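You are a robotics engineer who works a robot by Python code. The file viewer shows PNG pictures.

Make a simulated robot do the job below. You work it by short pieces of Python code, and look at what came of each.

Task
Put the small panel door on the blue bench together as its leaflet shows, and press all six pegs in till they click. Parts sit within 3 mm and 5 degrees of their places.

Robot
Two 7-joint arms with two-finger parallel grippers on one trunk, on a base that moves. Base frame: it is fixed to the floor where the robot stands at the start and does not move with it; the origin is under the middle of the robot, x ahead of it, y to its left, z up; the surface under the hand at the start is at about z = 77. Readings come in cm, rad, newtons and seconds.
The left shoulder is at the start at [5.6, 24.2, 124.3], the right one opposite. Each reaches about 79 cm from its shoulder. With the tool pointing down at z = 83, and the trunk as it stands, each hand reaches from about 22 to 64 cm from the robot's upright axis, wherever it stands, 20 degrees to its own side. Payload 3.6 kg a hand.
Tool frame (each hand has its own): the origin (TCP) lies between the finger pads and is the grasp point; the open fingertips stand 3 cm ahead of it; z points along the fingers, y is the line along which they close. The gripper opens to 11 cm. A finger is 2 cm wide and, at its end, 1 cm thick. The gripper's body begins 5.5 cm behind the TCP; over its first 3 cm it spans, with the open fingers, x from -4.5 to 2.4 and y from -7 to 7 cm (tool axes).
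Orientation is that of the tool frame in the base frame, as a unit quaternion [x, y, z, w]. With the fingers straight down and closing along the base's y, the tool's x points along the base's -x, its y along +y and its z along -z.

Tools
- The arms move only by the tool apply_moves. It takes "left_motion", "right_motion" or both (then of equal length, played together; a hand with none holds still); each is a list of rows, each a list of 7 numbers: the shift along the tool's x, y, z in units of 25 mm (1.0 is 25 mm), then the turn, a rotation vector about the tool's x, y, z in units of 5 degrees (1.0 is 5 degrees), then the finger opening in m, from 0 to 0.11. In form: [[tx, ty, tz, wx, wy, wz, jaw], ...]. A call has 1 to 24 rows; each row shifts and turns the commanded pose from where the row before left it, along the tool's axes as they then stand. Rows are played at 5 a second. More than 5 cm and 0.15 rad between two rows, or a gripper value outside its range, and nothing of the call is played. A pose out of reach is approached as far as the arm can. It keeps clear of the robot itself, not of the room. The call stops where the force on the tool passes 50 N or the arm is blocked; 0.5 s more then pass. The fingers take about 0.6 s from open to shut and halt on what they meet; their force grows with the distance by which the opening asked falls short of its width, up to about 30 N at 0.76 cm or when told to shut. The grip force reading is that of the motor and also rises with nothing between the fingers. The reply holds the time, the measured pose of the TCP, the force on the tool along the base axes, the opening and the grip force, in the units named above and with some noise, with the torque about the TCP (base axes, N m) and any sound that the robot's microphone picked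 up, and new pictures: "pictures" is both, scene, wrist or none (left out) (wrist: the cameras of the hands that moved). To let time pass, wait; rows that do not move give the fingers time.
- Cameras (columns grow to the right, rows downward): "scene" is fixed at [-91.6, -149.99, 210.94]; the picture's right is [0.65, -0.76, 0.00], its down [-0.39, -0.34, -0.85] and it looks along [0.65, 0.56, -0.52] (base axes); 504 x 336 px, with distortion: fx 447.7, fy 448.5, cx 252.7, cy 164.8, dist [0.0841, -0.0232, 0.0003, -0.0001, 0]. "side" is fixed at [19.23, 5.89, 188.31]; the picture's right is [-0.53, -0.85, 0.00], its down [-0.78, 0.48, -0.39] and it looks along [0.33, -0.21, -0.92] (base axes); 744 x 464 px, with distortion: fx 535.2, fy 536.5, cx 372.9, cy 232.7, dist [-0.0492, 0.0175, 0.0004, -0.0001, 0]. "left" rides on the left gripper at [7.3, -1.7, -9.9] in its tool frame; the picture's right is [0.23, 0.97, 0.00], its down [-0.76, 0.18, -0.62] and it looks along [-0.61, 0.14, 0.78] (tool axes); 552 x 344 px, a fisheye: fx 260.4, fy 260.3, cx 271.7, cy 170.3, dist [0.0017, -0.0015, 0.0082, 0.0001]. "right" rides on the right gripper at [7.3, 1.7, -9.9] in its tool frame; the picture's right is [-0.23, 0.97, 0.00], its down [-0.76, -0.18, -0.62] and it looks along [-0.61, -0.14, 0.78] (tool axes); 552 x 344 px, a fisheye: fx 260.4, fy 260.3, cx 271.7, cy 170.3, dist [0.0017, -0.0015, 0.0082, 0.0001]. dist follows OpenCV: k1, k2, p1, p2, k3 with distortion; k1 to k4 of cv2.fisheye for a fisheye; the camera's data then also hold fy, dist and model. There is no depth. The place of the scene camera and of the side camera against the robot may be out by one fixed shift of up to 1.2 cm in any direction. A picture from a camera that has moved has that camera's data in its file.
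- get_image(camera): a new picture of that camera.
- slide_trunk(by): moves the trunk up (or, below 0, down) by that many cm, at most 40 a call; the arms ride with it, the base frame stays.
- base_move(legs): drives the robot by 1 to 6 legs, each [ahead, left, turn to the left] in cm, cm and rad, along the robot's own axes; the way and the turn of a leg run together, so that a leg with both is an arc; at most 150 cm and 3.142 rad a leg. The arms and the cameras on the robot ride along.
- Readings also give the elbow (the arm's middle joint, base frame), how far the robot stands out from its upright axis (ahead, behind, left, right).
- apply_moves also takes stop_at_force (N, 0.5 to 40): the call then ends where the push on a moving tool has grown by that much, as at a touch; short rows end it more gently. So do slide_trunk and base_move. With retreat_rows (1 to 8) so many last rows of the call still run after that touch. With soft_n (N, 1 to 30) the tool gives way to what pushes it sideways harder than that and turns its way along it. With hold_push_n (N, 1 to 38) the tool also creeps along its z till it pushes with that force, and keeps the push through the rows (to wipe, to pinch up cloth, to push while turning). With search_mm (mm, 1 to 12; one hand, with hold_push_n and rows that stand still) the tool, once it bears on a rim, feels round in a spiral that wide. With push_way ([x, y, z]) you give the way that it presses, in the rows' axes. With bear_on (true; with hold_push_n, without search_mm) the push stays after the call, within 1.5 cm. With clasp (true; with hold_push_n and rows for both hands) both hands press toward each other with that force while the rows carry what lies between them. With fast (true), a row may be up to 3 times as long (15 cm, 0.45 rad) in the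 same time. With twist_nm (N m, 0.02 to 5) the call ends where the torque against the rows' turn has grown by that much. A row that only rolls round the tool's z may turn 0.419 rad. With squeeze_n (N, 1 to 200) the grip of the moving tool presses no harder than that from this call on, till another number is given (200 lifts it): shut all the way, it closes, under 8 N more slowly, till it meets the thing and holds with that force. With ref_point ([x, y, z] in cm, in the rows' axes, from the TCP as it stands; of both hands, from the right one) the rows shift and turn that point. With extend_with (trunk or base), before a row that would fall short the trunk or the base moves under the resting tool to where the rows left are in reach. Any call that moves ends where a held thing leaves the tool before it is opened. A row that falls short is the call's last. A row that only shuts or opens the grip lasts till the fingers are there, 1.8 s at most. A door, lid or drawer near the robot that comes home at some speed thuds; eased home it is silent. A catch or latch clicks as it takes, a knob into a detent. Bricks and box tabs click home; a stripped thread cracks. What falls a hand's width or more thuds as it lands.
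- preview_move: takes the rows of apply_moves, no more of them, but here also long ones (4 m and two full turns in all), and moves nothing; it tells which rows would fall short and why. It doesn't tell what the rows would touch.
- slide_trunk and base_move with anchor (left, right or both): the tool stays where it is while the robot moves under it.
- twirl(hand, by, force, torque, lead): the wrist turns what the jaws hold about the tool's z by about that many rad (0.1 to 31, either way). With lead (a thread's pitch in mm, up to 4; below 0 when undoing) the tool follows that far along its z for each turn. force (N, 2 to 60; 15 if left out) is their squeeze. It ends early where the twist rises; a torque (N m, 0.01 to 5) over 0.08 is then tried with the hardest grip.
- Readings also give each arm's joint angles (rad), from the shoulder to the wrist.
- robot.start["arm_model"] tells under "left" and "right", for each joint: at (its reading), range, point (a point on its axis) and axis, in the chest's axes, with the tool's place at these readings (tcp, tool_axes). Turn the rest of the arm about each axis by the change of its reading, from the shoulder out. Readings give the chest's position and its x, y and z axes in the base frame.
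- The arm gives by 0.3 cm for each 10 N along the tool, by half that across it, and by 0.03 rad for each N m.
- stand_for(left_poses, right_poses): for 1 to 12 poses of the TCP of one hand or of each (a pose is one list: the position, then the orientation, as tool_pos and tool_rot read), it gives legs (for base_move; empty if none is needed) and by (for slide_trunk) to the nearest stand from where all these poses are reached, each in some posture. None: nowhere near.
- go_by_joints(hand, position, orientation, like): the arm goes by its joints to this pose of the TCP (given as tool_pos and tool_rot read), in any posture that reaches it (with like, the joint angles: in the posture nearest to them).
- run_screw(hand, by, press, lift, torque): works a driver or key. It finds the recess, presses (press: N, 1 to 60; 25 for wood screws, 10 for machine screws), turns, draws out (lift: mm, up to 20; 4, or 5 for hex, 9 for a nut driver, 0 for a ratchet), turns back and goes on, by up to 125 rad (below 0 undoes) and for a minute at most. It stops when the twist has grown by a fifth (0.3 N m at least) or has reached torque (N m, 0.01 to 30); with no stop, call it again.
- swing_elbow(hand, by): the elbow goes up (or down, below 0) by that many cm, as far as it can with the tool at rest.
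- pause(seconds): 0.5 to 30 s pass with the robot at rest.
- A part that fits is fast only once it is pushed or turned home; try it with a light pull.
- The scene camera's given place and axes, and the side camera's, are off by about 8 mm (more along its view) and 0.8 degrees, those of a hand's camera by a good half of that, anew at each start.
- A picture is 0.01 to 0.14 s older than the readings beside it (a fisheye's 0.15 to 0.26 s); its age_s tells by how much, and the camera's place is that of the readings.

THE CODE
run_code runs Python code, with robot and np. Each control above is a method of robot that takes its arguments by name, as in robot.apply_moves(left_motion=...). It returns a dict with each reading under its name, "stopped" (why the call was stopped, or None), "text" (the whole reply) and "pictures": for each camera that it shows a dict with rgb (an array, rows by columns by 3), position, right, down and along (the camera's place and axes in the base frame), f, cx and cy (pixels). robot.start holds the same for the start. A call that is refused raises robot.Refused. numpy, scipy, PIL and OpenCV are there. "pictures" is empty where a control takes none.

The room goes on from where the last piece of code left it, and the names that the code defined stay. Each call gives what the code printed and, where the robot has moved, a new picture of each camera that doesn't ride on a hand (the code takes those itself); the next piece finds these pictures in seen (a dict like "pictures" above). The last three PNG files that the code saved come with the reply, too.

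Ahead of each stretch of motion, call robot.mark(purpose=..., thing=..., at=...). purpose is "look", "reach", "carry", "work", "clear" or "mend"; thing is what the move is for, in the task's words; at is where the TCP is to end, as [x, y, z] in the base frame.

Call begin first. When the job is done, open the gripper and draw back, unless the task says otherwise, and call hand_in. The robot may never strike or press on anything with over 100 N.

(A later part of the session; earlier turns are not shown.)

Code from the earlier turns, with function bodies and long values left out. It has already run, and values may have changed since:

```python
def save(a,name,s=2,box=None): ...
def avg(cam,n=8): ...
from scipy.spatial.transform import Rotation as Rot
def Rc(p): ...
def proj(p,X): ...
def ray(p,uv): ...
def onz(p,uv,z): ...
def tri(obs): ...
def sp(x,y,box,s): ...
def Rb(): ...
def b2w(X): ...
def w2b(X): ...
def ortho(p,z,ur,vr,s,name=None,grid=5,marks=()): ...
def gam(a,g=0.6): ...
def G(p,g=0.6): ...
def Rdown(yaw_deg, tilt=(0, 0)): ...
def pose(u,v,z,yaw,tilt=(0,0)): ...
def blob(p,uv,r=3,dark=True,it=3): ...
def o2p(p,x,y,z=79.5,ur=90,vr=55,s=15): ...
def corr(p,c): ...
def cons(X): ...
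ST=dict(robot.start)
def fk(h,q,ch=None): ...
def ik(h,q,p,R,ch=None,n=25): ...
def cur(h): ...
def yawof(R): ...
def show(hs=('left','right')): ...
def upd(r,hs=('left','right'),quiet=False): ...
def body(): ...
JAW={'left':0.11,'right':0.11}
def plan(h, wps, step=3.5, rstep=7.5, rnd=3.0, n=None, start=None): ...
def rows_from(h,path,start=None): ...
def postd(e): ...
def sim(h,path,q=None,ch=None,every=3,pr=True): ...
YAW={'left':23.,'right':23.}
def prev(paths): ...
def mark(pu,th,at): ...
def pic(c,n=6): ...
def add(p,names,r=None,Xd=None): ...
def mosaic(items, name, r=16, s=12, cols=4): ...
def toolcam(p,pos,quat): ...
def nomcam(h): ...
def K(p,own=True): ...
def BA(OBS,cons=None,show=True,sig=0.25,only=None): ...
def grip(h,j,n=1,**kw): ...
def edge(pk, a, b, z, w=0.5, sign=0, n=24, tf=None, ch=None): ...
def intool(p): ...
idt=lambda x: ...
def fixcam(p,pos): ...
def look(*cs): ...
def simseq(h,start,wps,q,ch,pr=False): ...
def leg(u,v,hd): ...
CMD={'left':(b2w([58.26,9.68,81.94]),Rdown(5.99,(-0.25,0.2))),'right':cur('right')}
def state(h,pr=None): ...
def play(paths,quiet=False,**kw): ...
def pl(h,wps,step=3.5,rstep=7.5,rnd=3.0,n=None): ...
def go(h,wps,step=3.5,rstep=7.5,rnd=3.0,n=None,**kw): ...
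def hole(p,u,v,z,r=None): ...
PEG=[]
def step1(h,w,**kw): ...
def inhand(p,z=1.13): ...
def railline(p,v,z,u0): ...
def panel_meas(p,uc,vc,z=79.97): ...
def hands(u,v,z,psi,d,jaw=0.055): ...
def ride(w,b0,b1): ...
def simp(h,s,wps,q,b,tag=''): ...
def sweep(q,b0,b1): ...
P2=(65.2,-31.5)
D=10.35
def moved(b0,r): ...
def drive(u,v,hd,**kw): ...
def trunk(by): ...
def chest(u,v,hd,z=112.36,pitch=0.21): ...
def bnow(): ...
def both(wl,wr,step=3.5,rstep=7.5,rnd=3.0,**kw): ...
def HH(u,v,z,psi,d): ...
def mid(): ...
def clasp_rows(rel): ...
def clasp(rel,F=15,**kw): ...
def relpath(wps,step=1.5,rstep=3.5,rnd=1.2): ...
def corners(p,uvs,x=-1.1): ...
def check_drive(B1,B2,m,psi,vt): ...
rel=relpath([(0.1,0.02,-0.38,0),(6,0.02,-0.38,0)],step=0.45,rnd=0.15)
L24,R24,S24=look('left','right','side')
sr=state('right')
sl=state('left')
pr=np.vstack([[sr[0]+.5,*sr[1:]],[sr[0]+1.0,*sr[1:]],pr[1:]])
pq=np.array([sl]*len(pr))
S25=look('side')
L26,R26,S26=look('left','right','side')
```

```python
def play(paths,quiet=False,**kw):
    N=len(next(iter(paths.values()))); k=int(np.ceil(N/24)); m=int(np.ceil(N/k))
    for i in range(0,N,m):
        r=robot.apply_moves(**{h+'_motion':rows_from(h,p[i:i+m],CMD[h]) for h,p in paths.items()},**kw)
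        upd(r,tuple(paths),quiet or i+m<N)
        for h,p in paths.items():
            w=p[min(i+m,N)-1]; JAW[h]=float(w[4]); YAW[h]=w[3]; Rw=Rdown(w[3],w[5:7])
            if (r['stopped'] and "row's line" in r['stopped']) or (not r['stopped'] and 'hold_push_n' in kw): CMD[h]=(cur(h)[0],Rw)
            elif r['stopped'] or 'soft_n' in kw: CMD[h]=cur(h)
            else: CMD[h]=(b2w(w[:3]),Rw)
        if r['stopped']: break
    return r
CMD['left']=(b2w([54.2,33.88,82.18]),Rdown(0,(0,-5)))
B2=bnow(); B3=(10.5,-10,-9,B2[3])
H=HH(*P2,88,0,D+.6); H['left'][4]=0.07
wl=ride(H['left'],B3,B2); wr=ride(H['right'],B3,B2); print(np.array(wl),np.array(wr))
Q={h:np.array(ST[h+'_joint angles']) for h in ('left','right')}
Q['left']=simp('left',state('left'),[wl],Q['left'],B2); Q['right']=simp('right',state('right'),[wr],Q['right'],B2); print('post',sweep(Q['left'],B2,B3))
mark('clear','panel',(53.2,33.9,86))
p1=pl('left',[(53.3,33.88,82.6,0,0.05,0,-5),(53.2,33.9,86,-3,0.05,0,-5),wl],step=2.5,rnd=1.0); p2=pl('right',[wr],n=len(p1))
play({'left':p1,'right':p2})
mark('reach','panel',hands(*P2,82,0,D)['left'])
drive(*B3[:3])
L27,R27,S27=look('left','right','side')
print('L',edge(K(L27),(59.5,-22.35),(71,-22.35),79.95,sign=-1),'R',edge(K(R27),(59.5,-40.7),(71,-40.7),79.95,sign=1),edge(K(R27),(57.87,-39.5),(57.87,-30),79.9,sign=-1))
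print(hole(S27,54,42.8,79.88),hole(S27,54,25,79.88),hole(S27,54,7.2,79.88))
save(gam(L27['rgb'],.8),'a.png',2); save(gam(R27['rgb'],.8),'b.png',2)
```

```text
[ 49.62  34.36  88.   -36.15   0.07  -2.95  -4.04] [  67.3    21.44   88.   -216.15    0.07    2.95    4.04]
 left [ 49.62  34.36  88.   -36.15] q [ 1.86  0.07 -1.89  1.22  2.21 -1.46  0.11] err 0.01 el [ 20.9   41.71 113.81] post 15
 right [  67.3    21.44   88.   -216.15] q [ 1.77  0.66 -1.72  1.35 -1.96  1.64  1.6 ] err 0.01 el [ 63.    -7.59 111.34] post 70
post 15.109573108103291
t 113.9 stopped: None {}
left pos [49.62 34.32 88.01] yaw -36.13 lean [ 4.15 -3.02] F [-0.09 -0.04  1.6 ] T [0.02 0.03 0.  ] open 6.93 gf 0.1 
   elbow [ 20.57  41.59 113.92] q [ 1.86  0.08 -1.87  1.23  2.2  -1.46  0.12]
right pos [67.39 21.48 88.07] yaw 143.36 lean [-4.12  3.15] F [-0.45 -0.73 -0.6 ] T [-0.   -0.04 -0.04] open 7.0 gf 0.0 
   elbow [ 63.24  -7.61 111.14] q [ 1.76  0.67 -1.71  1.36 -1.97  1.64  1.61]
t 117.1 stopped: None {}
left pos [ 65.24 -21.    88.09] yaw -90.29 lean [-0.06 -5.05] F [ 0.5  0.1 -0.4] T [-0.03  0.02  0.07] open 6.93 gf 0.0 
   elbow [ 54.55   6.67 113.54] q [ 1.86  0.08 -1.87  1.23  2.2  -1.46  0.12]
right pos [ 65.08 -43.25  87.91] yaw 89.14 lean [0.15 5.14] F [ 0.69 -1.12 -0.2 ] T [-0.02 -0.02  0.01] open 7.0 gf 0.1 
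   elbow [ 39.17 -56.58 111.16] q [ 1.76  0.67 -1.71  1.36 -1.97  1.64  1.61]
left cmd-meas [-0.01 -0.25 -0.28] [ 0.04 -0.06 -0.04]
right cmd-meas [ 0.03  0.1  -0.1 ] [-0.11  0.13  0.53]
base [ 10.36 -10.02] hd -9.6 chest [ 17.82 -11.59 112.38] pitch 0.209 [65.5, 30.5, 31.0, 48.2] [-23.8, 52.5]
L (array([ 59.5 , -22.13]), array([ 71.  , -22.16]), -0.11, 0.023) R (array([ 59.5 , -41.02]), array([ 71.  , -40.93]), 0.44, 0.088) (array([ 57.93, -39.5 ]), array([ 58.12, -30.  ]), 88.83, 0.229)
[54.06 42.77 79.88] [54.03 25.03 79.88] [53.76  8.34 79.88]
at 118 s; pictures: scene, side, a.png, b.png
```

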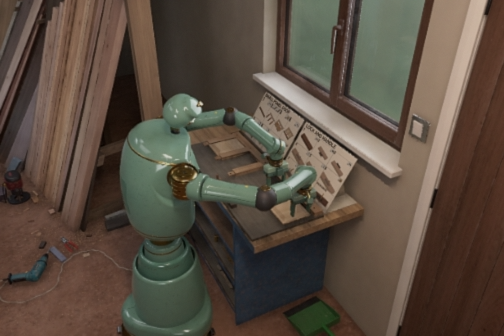

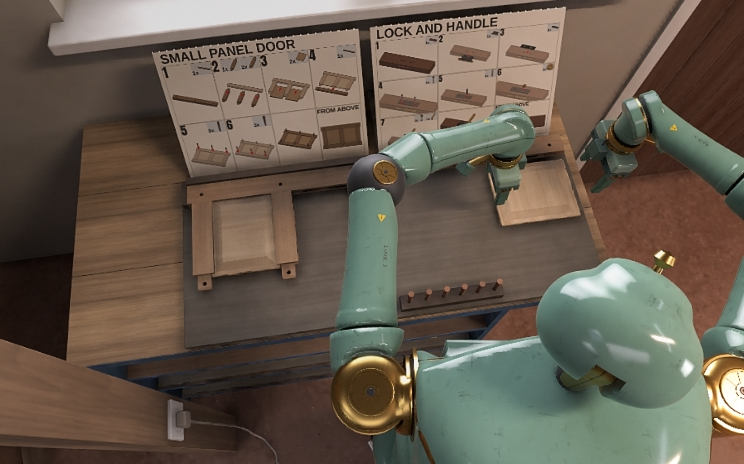

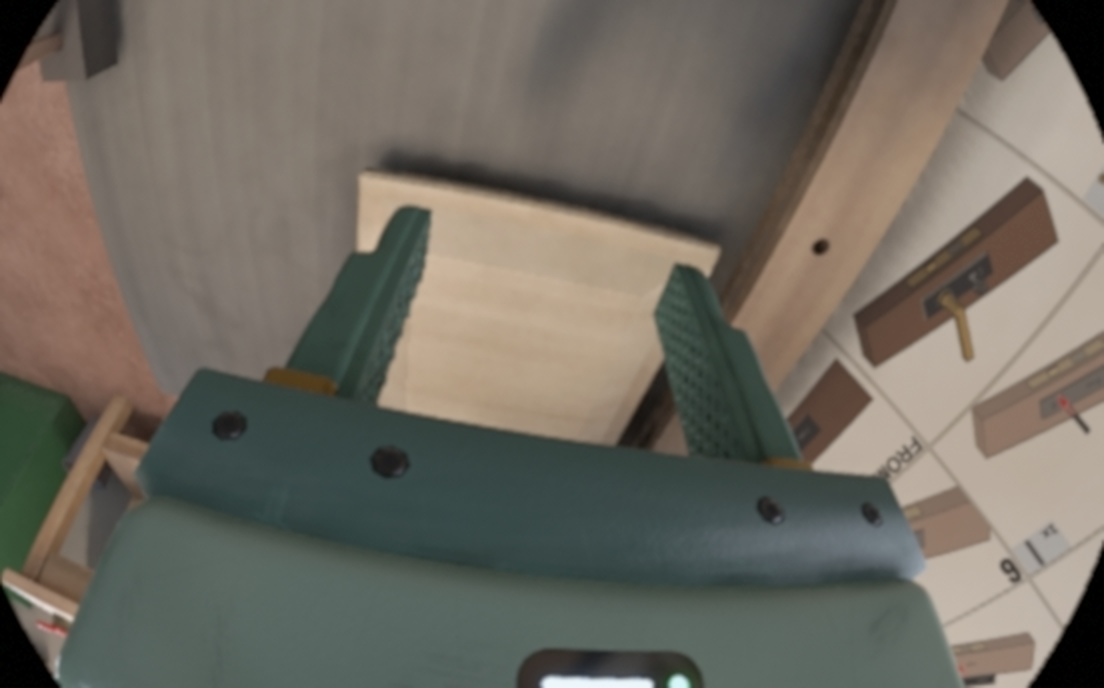

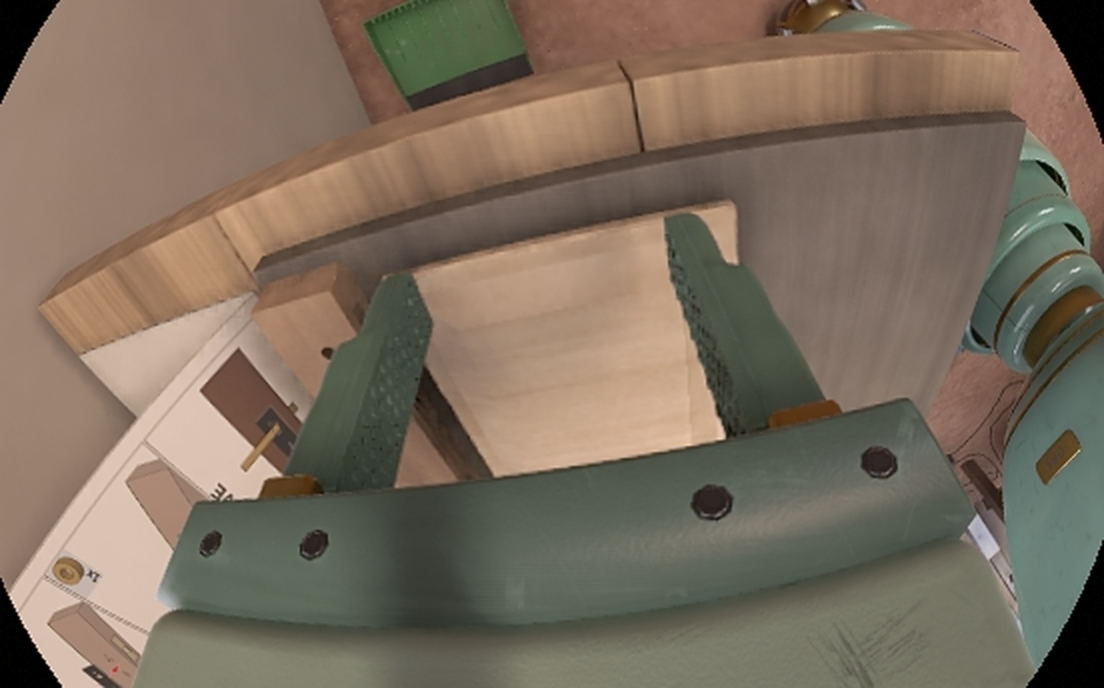

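```python
for h in CMD: CMD[h]=cur(h)
P2=(65.21,-31.55)
def HH(u,v,z,psi,d): return hands(u,v,z,psi,d,0.07)
a=HH(*P2,85.5,0,D+.45); b=HH(*P2,82.05,0,D+.33)
both([a['left'],b['left']],[a['right'],b['right']],step=1.8)
assert max(abs(ST[h+'_contact_force'][2]) for h in CMD)<5
r=clasp([(0,0,0,0)]*7)
L28=pic('left'); R28=pic('right'); Z0={h:ST[h+'_tool_pos'][2] for h in CMD}
save(np.vstack([gam(L28['rgb'][60:260],.8),gam(R28['rgb'][60:260],.8)]),'a.png',2.5)
B3=bnow()
for B4 in [(5,-10,36,B3[3]),(6,-11,40,B3[3])]:
    Q={h:np.array(ST[h+'_joint angles']) for h in ('left','right')}
    c0=ride([44,16.1,85.7,80],B4,B3); print(B4,np.array(c0))
    for h in Q: Q[h]=simp(h,state(h),[HH(*c0,D)[h]],Q[h],B3,'lift')
    print('post',sweep(Q['left'],B3,B4))
    for h in Q:
        Q[h]=simp(h,HH(44,16.1,85.7,80,D)[h],[HH(43,16.1,82,90,D)[h]],Q[h],B4,'bay')
        Q[h]=simp(h,HH(43,16.1,82,90,D)[h],[HH(49,16.1,82,90,D)[h]],Q[h],B4,'bay in')
    Q['left']=simp('left',HH(49,16.1,82,90,D)['left'],[HH(64.5,16.1,82,90,D)['left']],Q['left'],B4,'push')
    for y0,y1 in ((-90,-270),(-270,-90)):
        q=simp('right',HH(49,16.1,82,90,D)['right'],[(76.6,-20.5,82,y0,0)],Q['right'],B4,'stile')
        q=simp('right',(76.6,-20.5,82,y0,0),[(53.7,25,82,y1,0)],q,B4,'stile in')
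```

```text
t 119.2 stopped: None {}
left pos [ 65.14 -20.91  82.12] yaw -90.29 lean [-0.06 -5.05] F [-1.14 -0.37 -0.3 ] T [0.03 0.01 0.  ] open 6.93 gf 0.2 
   elbow [ 54.27   6.41 109.75] q [ 1.74  0.06 -1.9   1.17  2.08 -1.38  0.07]
right pos [ 65.28 -42.08  82.14] yaw 90.38 lean [0.   5.21] F [ 0.3   0.56 -1.3 ] T [-0.02  0.03 -0.01] open 7.0 gf 0.0 
   elbow [ 39.71 -55.41 108.04] q [ 1.64  0.62 -1.71  1.3  -1.99  1.53  1.63]
t 120.7 stopped: None {'left_mean force': [3.87, 12.77, 1.68], 'right_mean force': [-3.57, -11.81, -0.04]}
left pos [ 65.33 -21.19  81.93] yaw -90.35 lean [-0.1  -4.06] F [-0.61 15.59  2.1 ] T [ 0.34 -0.01 -0.14] open 6.89 gf 0.0 
   elbow [ 53.93   5.51 109.63] q [ 1.73  0.04 -1.9   1.13  2.09 -1.41  0.07]
right pos [ 65.28 -41.95  82.06] yaw 89.65 lean [0.07 4.22] F [  1.17 -14.59  -0.8 ] T [-0.32  0.05 -0.2 ] open 7.04 gf 1.1 
   elbow [ 39.79 -55.24 107.86] q [ 1.65  0.61 -1.71  1.3  -2.    1.54  1.65]
mid [ 65.31 -31.57  82.  ] span 20.76 psi -0.16 dz -0.13
(5, -10, 36, np.float64(112.38)) [ 56.59 -19.74  85.7   34.7 ]
lift left [ 50.7  -11.23  85.7  -55.3 ] q [ 2.05  0.34 -2.11  2.1   1.82 -1.18  1.26] err 0.01 el [ 54.05  15.03 118.76] post 46
lift right [  62.48  -28.25   85.7  -235.3 ] q [ 1.74  0.4  -1.75  1.46 -1.98  1.61  1.37] err 0.01 el [ 43.63 -49.97 110.29] post 99
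post 18.79881465056395
bay left [32.65 16.1  82.    0.  ] q [ 1.99  0.26 -2.17  2.12  1.67 -1.14  1.56] err 0.01 el [ 19.53  37.48 116.72] post 19
bay in left [38.65 16.1  82.    0.  ] q [ 1.95  0.17 -2.12  1.87  1.81 -1.15  1.38] err 0.00 el [ 21.56  35.56 115.8 ] post 20
bay right [  53.35   16.1    82.   -180.  ] q [ 1.68  0.31 -1.78  1.35 -1.98  1.56  1.2 ] err 0.01 el [ 55.26 -11.89 108.33] post 71
bay in right [  59.35   16.1    82.   -180.  ] q [ 1.68  0.29 -1.79  1.11 -1.92  1.57  0.97] err 0.00 el [ 54.96 -11.23 108.33] post 71
push left [54.15 16.1  82.    0.  ] q [ 1.76 -0.16 -1.99  1.01  2.12 -1.35  0.9 ] err 0.00 el [ 27.25  26.7  110.33] post 21
stile right [ 76.6 -20.5  82.  -90. ] q [ 1.83  1.14 -2.03  1.3  -1.83  1.4  -1.21] err 0.01 el [ 55.23 -36.95 111.55] post 71
stile in right [  53.7   25.    82.  -270. ] q [ 1.59 -0.03 -1.63  0.84 -2.18  1.68  2.57] err 0.00 el [ 49.14  -3.14 106.07] post 61
stile right [  76.6  -20.5   82.  -270. ] q [ 1.64  1.16 -1.73  1.3  -1.99  1.51  1.9 ] err 0.01 el [ 54.8  -37.62 109.39] post 71
stile in right [ 53.7  25.   82.  -90. ] q [ 1.71 -0.05 -1.9   0.84 -1.85  1.52 -0.51] err 0.00 el [ 49.08  -2.49 108.83] post 61
(6, -11, 40, np.float64(112.38)) [ 55.93 -21.51  85.7   30.7 ]
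lift left [ 50.65 -12.61  85.7  -59.3 ] q [ 2.04  0.3  -2.09  2.07  1.84 -1.18  1.19] err 0.00 el [ 54.21  13.84 118.48] post 47
lift right [  61.21  -30.41   85.7  -239.3 ] q [ 1.74  0.49 -1.75  1.55 -2.    1.61  1.45] err 0.01 el [ 42.33 -52.26 110.3 ] post 99
post 19.896392414115756
bay left [32.65 16.1  82.    0.  ] q [ 1.98  0.23 -2.16  2.08  1.69 -1.14  1.49] err 0.01 el [ 17.99  36.73 116.54] post 20
bay in left [38.65 16.1  82.    0.  ] q [ 1.94  0.13 -2.1   1.84  1.83 -1.16  1.32] err 0.00 el [ 20.28  34.69 115.51] post 21
bay right [  53.35   16.1    82.   -180.  ] q [ 1.68  0.4  -1.78  1.44 -2.    1.55  1.28] err 0.01 el [ 57.38 -11.77 108.4 ] post 72
bay in right [  59.35   16.1    82.   -180.  ] q [ 1.68  0.39 -1.78  1.23 -1.94  1.56  1.06] err 0.00 el [ 57.32 -11.6  108.51] post 72
push left [54.15 16.1  82.    0.  ] q [ 1.75 -0.23 -1.97  0.94  2.13 -1.37  0.84] err 0.00 el [ 26.49  25.18 109.83] post 22
stile right [ 76.6 -20.5  82.  -90. ] q [ 1.87  1.27 -2.05  1.42 -1.88  1.4  -1.14] err 0.01 el [ 56.3  -38.17 111.7 ] post 72
stile in right [  53.7   25.    82.  -270. ] q [ 1.59  0.08 -1.63  0.97 -2.2   1.69  2.67] err 0.00 el [ 51.83  -3.46 106.01] post 62
stile right [  76.6  -20.5   82.  -270. ] q [ 1.63  1.29 -1.74  1.42 -2.    1.49  1.97] err 0.01 el [ 55.91 -38.74 109.85] post 72
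stile in right [ 53.7  25.   82.  -90. ] q [ 1.72  0.05 -1.9   0.97 -1.86  1.5  -0.4 ] err 0.00 el [ 51.76  -2.67 109.28] post 62
at 121 s; pictures: scene, side, a.png
```

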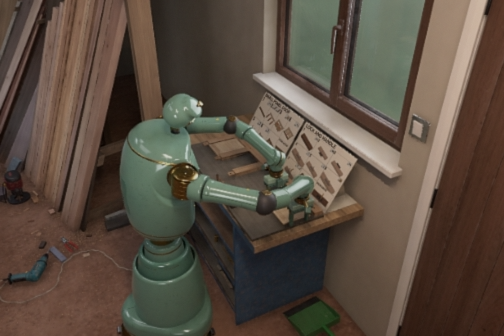

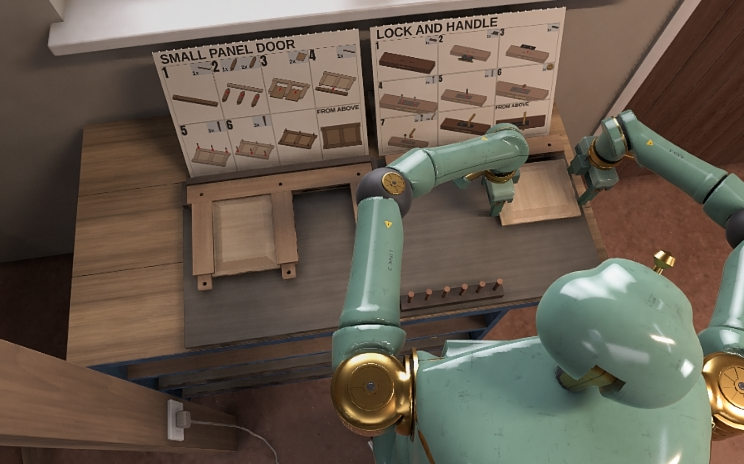

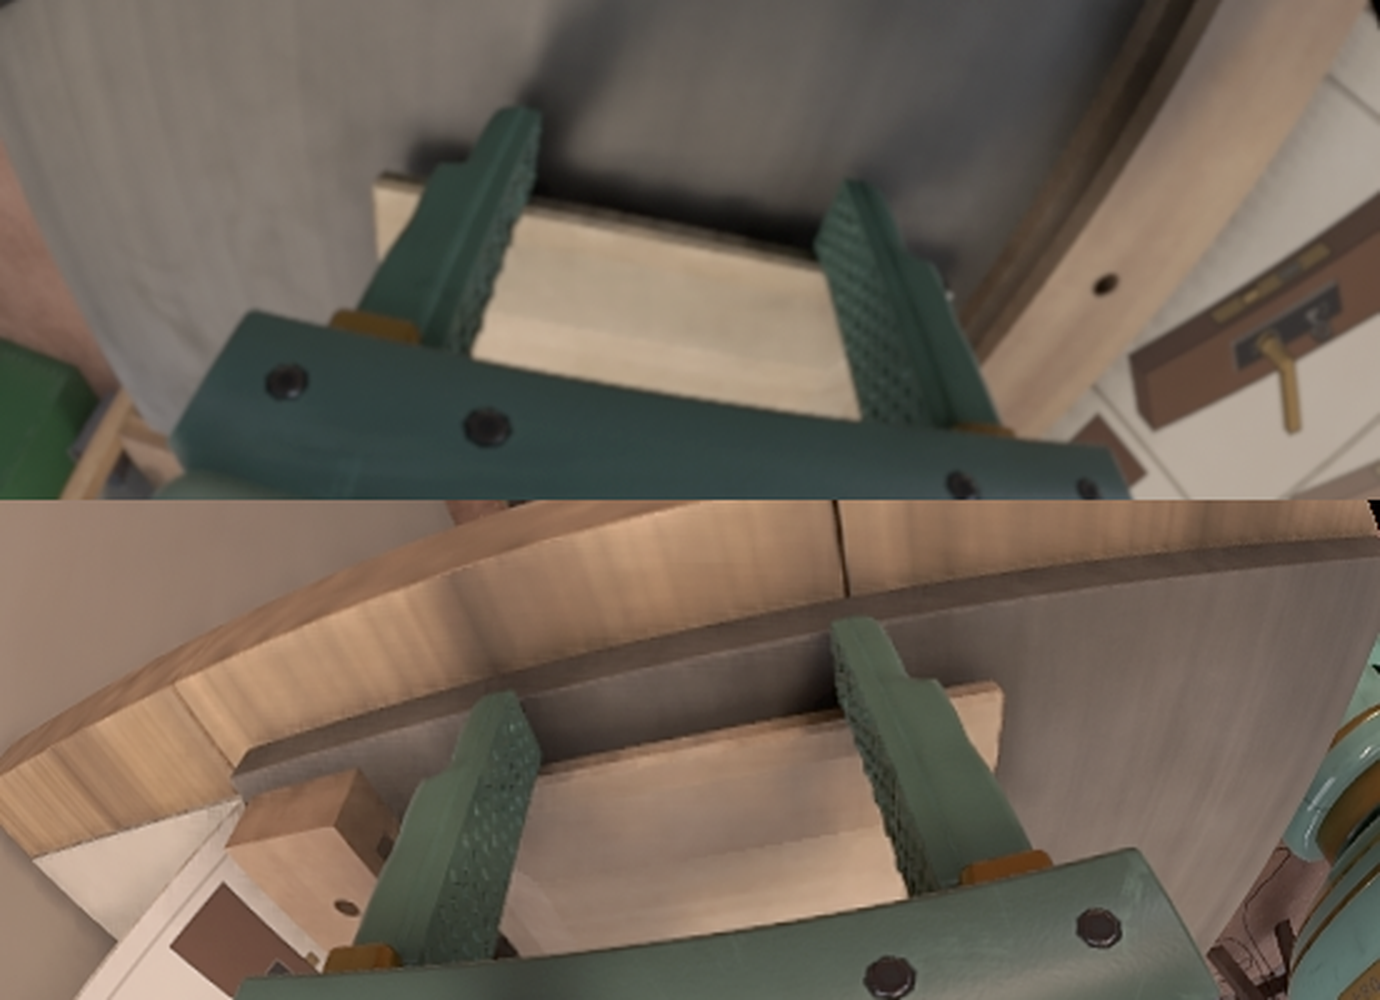

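```python
def pegclear(c):
    dm=99
    for pg in PEG:
        l=Rot.from_euler('z',-np.radians(c[3])).apply([pg[0]-c[0],pg[1]-c[1],0])
        dm=min(dm,np.hypot(max(abs(l[0])-7.4,0),max(abs(l[1])-9.2,0))-0.65,np.hypot(max(abs(l[0])-5.5,0),max(abs(l[1])-11.8,0))-0.65)
    return dm
B4=(6,-11,39,B3[3]); m=w2b(mid())
for c0 in [(64,-31.5,85.7,10),(63.5,-30,85.7,15),(62.5,-29,85.7,20),(62,-27,85.7,20),(61,-27,85.7,25)]:
    d1=min(pegclear(ride(c0,B3,np.array(B3)+t*(np.array(B4)-B3))) for t in np.linspace(0,1,40)); c1=np.array(ride(c0,B3,B4))
    d2=min(pegclear(c1+t*(np.array([43,16.1,82,90])-c1)) for t in np.linspace(0,1,20)); print(c0,c1,round(d1,1),round(d2,1))
```

```text
(64, -31.5, 85.7, 10) [57.29 14.81 85.7  58.3 ] 7.4 7.0
(63.5, -30, 85.7, 15) [55.84 15.44 85.7  63.3 ] 6.2 7.1
(62.5, -29, 85.7, 20) [54.43 15.36 85.7  68.3 ] 4.6 7.0
(62, -27, 85.7, 20) [52.6  16.31 85.7  68.3 ] 3.8 7.1
(61, -27, 85.7, 25) [51.94 15.57 85.7  73.3 ] 2.4 7.0
at 121 s; pictures: none, as the robot has not moved
```

```python
mark('carry','panel',hands(43,16.1,82,90,D)['left'])
r=clasp(relpath([(-0.4,0,3.0,0),(62-m[0],-27.5-m[1],3.9,20)],step=1.3,rstep=3.2,rnd=1.0))
assert not r['stopped'] and ST['left_contact_force'][2]+ST['right_contact_force'][2]<-1.5
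r=drive(*B4[:3])
L29,R29,S29=look('left','right','side')
d=w2b(cur('left')[0]-cur('right')[0]); print('mid',w2b(mid()),np.linalg.norm(d),np.degrees(np.arctan2(-d[0],d[1])))
save(np.vstack([gam(L29['rgb'][60:260],.8),gam(R29['rgb'][60:260],.8)]),'a.png',2.5)
m=w2b(mid()); du,dv=43.0-m[0],16.12-m[1]; dpsi=-(yawof(cur('left')[1])+yawof(cur('right')[1])-180)/2-0.2; print(du,dv,dpsi)
pv={h:pl(h,[HH(43,16.1,85.4,90,D)[h],HH(43,16.1,82.3,90,D)[h]],n=12) for h in CMD}
print(robot.preview_move(**{h+'_motion':rows_from(h,p,CMD[h]) for h,p in pv.items()})['text'])
```

```text
t 123.3 stopped: None {}
left pos [ 58.67 -17.86  85.74] yaw -70.11 lean [ 1.63 -3.71] F [-4.77 14.38 -2.1 ] T [ 0.39  0.16 -0.04] open 6.93 gf 0.7 
   elbow [ 54.47  10.33 115.44] q [ 1.93  0.19 -1.99  1.63  2.04 -1.31  0.71]
right pos [ 65.69 -37.25  85.86] yaw 109.91 lean [-1.06  3.59] F [  5.06 -13.28  -1.2 ] T [-0.37 -0.13  0.  ] open 7.0 gf 0.1 
   elbow [ 41.85 -53.34 110.32] q [ 1.74  0.52 -1.74  1.33 -1.98  1.62  1.38]
mid [ 62.18 -27.55  85.8 ] span 20.63 psi 19.90 dz -0.12
t 133.9 stopped: None {}
left pos [43.7  20.01 85.69] yaw -21.67 lean [ 3.79 -1.33] F [-13.73   5.27  -1.5 ] T [0.14 0.39 0.01] open 6.93 gf 0.3 
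   elbow [ 19.89  35.29 115.2 ] q [ 1.93  0.19 -1.99  1.63  2.04 -1.31  0.71]
right pos [62.87 12.36 85.84] yaw 158.34 lean [-3.45  1.45] F [14.32 -5.89 -2.  ] T [-0.16 -0.35 -0.03] open 7.0 gf 0.2 
   elbow [ 58.87 -16.32 110.27] q [ 1.74  0.52 -1.74  1.33 -1.98  1.62  1.37]
left cmd-meas [-0.1  -0.07  0.17] [-0.8  -0.59  0.15]
right cmd-meas [-0.09 -0.01  0.14] [0.83 0.95 0.16]
base [  5.64 -11.48] hd 39.0 chest [ 11.84  -6.46 112.49] pitch 0.210 [65.5, 32.1, 34.0, 44.3] [-23.8, 52.5]
mid [53.26 16.2  85.81] 20.550717749022777 68.57032609152522
-10.262954816987182 -0.0829177669820389 21.463044376006895
every row is in reach
at 134 s; pictures: scene, side, a.png
```

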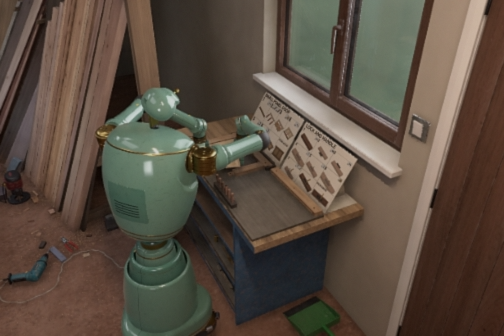

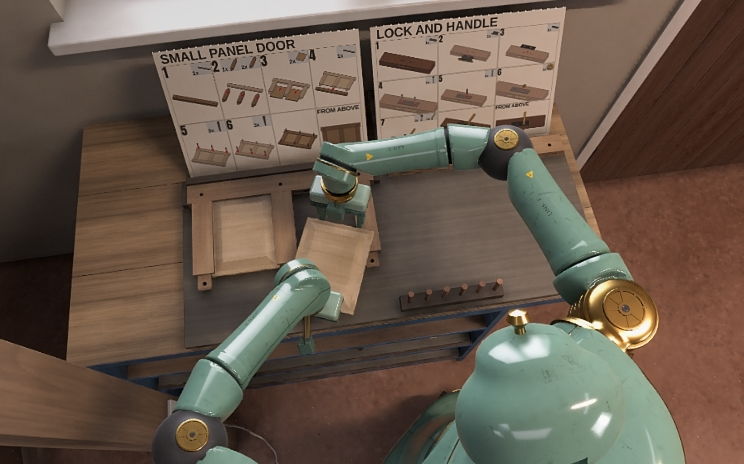

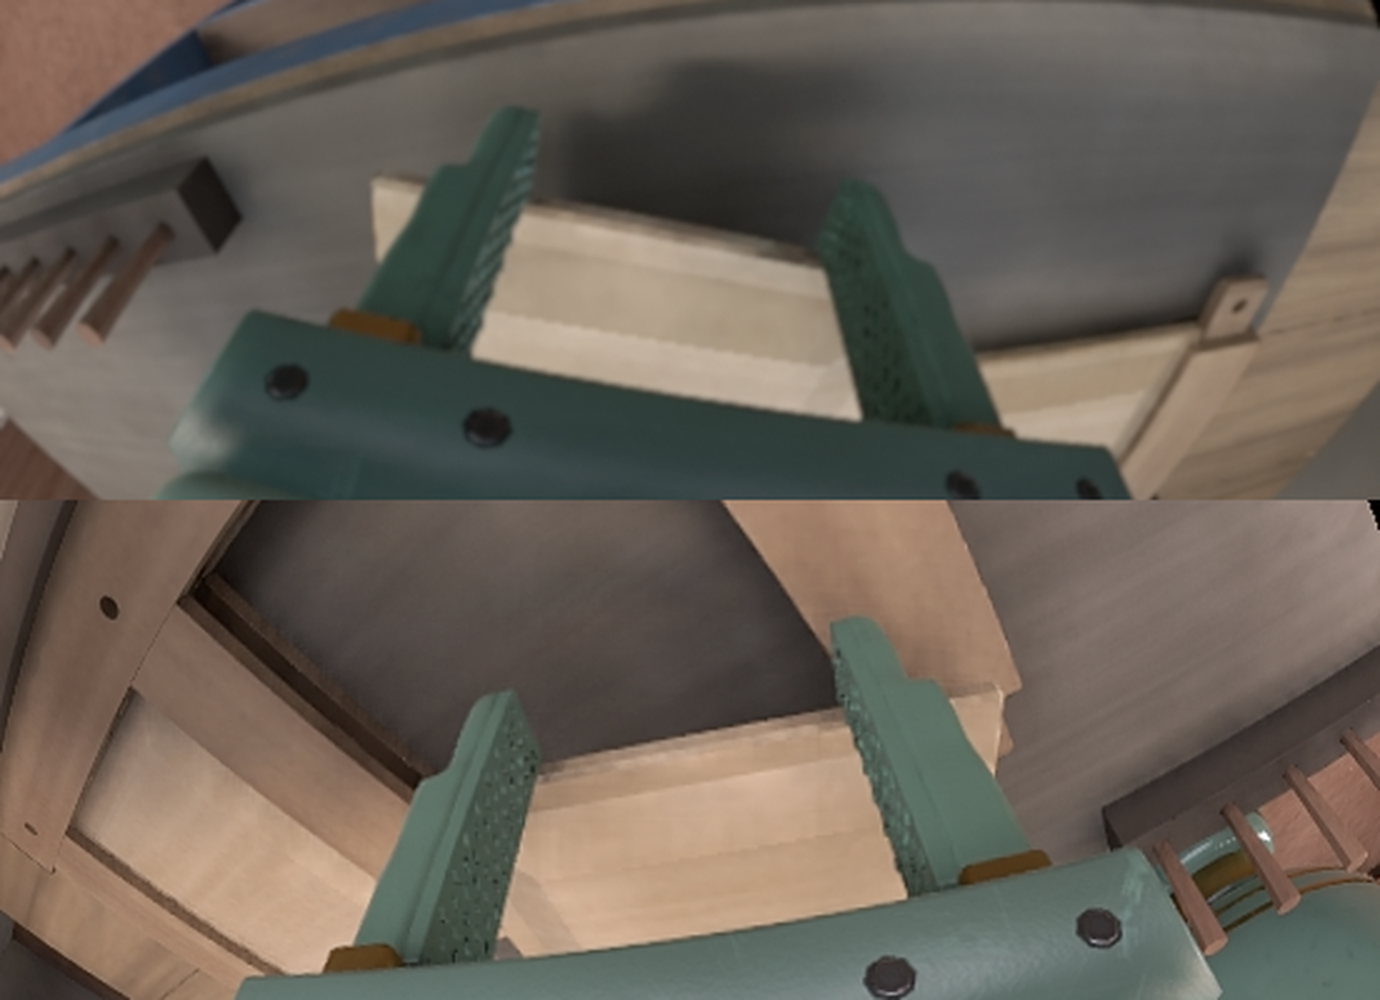

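```python
r=clasp(relpath([(du,dv,-0.8,21.6),(du,dv,-3.4,21.6)],step=1.5,rstep=3.2,rnd=0.8))
L30,R30,S30=look('left','right','side'); show()
zp=79.95+ST['right_tool_pos'][2]-82.06
print(edge(K(S30),(44,8.75),(51,8.75),zp,sign=1),edge(K(S30),(44,23.4),(51,23.4),zp,sign=-1))
print(edge(K(S30),(52.15,10),(52.15,22),zp,sign=1),edge(K(R30),(52.3,13.7),(52.3,18.7),zp,sign=1))
print(hole(S30,54,25,79.88),hole(S30,54,7.2,79.88),hole(R30,54,25,79.97),hole(R30,54,7.2,79.97))
ortho(K(S30),zp,(32,62),(2,30),30,'a.png',grid=1)
ortho(K(R30),zp,(44,62),(2,30),40,'c.png',grid=1);
```

```text
t 137.1 stopped: None {}
left pos [34.39 16.19 82.48] yaw -0.08 lean [ 5.14 -0.01] F [-0.74 -0.31  0.1 ] T [ 0.01 -0.01 -0.03] open 6.93 gf 0.1 
   elbow [ 18.82  36.57 116.46] q [ 1.97  0.24 -2.14  2.04  1.73 -1.16  1.45]
right pos [51.85 16.42 84.31] yaw -179.55 lean [-3.38 -1.75] F [14.05  2.46 37.3 ] T [-1.59 -0.69  0.42] open 6.97 gf 0.1 
   elbow [ 56.64 -10.78 110.21] q [ 1.73  0.34 -1.78  1.46 -2.01  1.62  1.3 ]
mid [43.12 16.3  83.4 ] span 17.55 psi 90.76 dz -1.83
left pos [34.2  16.1  82.52] yaw -0.09 lean [5.23 0.12] F [ 0.41  0.06 -0.6 ] T [0.   0.   0.01] open 6.93 gf 0.1 
   elbow [ 18.82  36.57 116.46] q [ 1.97  0.24 -2.13  2.05  1.72 -1.16  1.45]
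right pos [51.82 16.44 84.29] yaw -179.30 lean [-3.33 -1.98] F [10.75  1.28 37.1 ] T [-1.57 -0.61  0.38] open 6.99 gf 0.1 
   elbow [ 56.94 -10.36 109.74] q [ 1.73  0.34 -1.78  1.46 -2.01  1.62  1.3 ]
(array([44.  ,  9.43]), array([51.  ,  8.22]), -9.81, 0.333) (array([44.  , 23.99]), array([51.  , 22.85]), -9.21, 0.113)
(array([52.55, 10.  ]), array([52.46, 22.  ]), 90.47, 0.253) (array([52.08, 13.7 ]), array([52.64, 18.7 ]), 83.66, 0.227)
[54.04 25.05 79.88] [53.96  7.07 79.88] [54.01 25.15 79.97] [53.91  6.9  79.97]
at 138 s; pictures: scene, side, a.png, c.png
```

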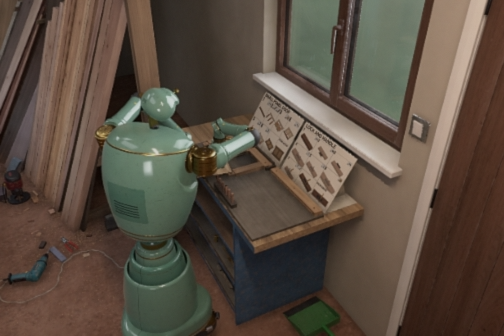

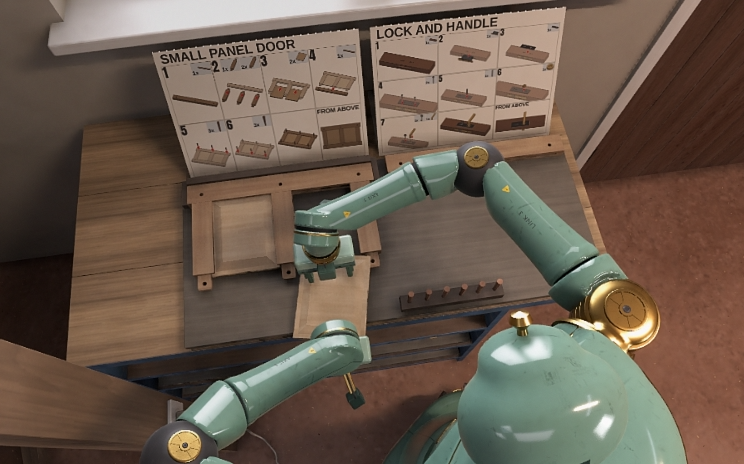

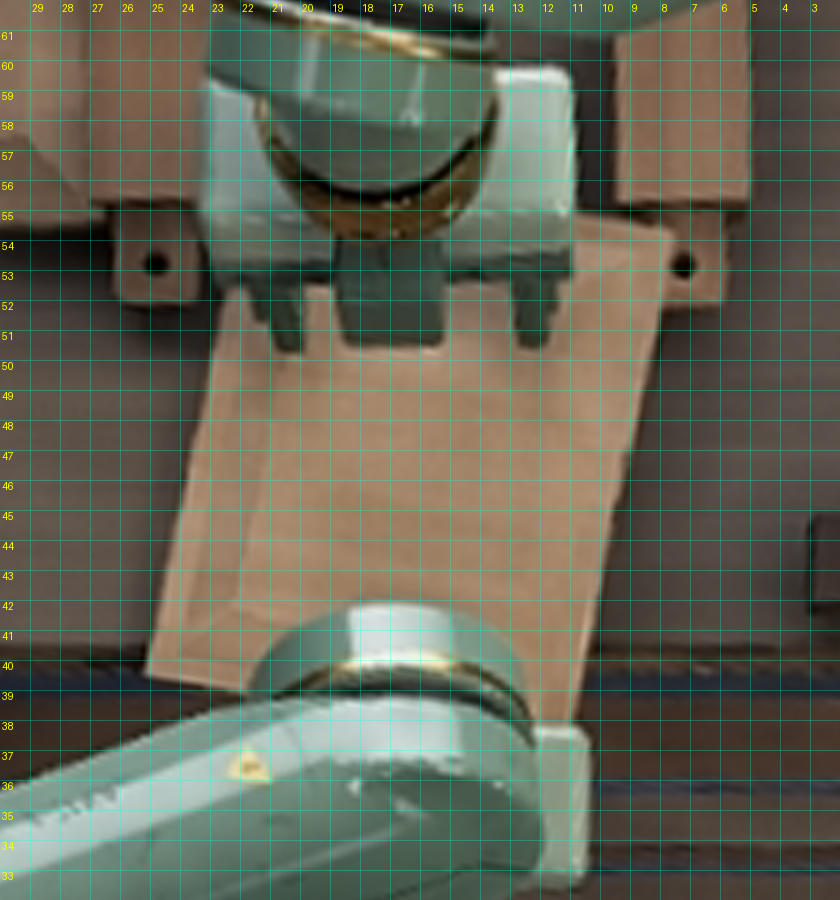

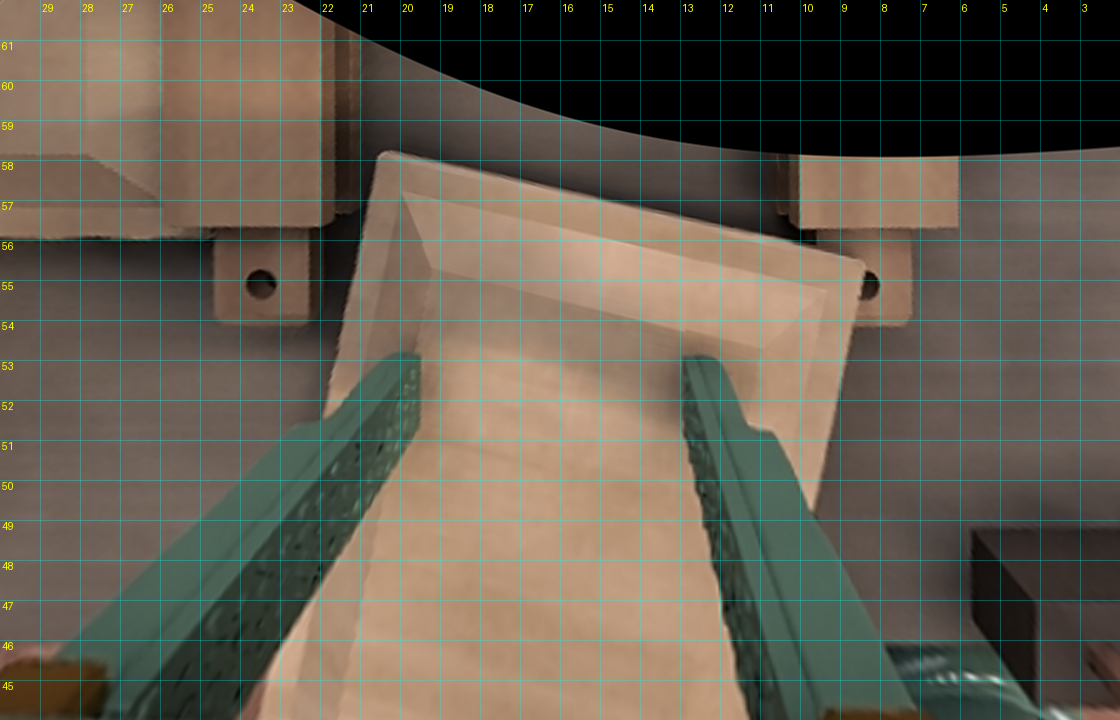

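```python
mark('mend','panel',(57.5,14,82.3))
CMD['right']=(b2w([51.5,16.2,82.6]),Rdown(-180,(0,5))); YAW['right']=-180
go('right',[(51.9,16.2,86,-180,0.07,0,5),(57.5,14.2,86.3,-191,0.07,1,4.9)],step=1.8,rnd=0.8)
for h in CMD: CMD[h]=cur(h)
L31,R31,S31=look('left','right','side'); show()
print(hole(S31,54,42.8,79.88),hole(S31,54,25,79.88),hole(R31,54,25,79.97))
ortho(K(S31),80.2,(32,62),(2,30),30,'a.png',grid=1)
save(gam(L31['rgb'],.8),'b.png',2.5); save(gam(R31['rgb'],.8),'c.png',2.5)
```

```text
t 139.6 stopped: None {}
right pos [57.45 14.31 86.37] yaw 169.27 lean [-4.95  1.08] F [-0.31  0.74 -0.3 ] T [-0.04 -0.02  0.03] open 6.99 gf 0.0 
   elbow [ 58.34 -14.59 110.64] q [ 1.75  0.47 -1.74  1.43 -1.98  1.63  1.33]
left pos [34.35 16.38 82.65] yaw -0.08 lean [ 5.14 -0.01] F [-0.18  0.68  0.7 ] T [ 0.01 -0.03 -0.01] open 6.93 gf 0.1 
   elbow [ 18.51  36.61 116.38] q [ 1.98  0.24 -2.13  2.05  1.73 -1.16  1.45]
right pos [57.44 14.32 86.37] yaw 169.27 lean [-4.95  1.08] F [ 0.75 -0.23 -0.8 ] T [-0.02  0.01  0.02] open 6.99 gf 0.2 
   elbow [ 58.22 -14.62 110.67] q [ 1.75  0.47 -1.74  1.43 -1.98  1.63  1.33]
[54.07 42.79 79.88] [54.02 25.02 79.88] [53.91 24.3  79.97]
at 140 s; pictures: scene, side, a.png, b.png, c.png
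```

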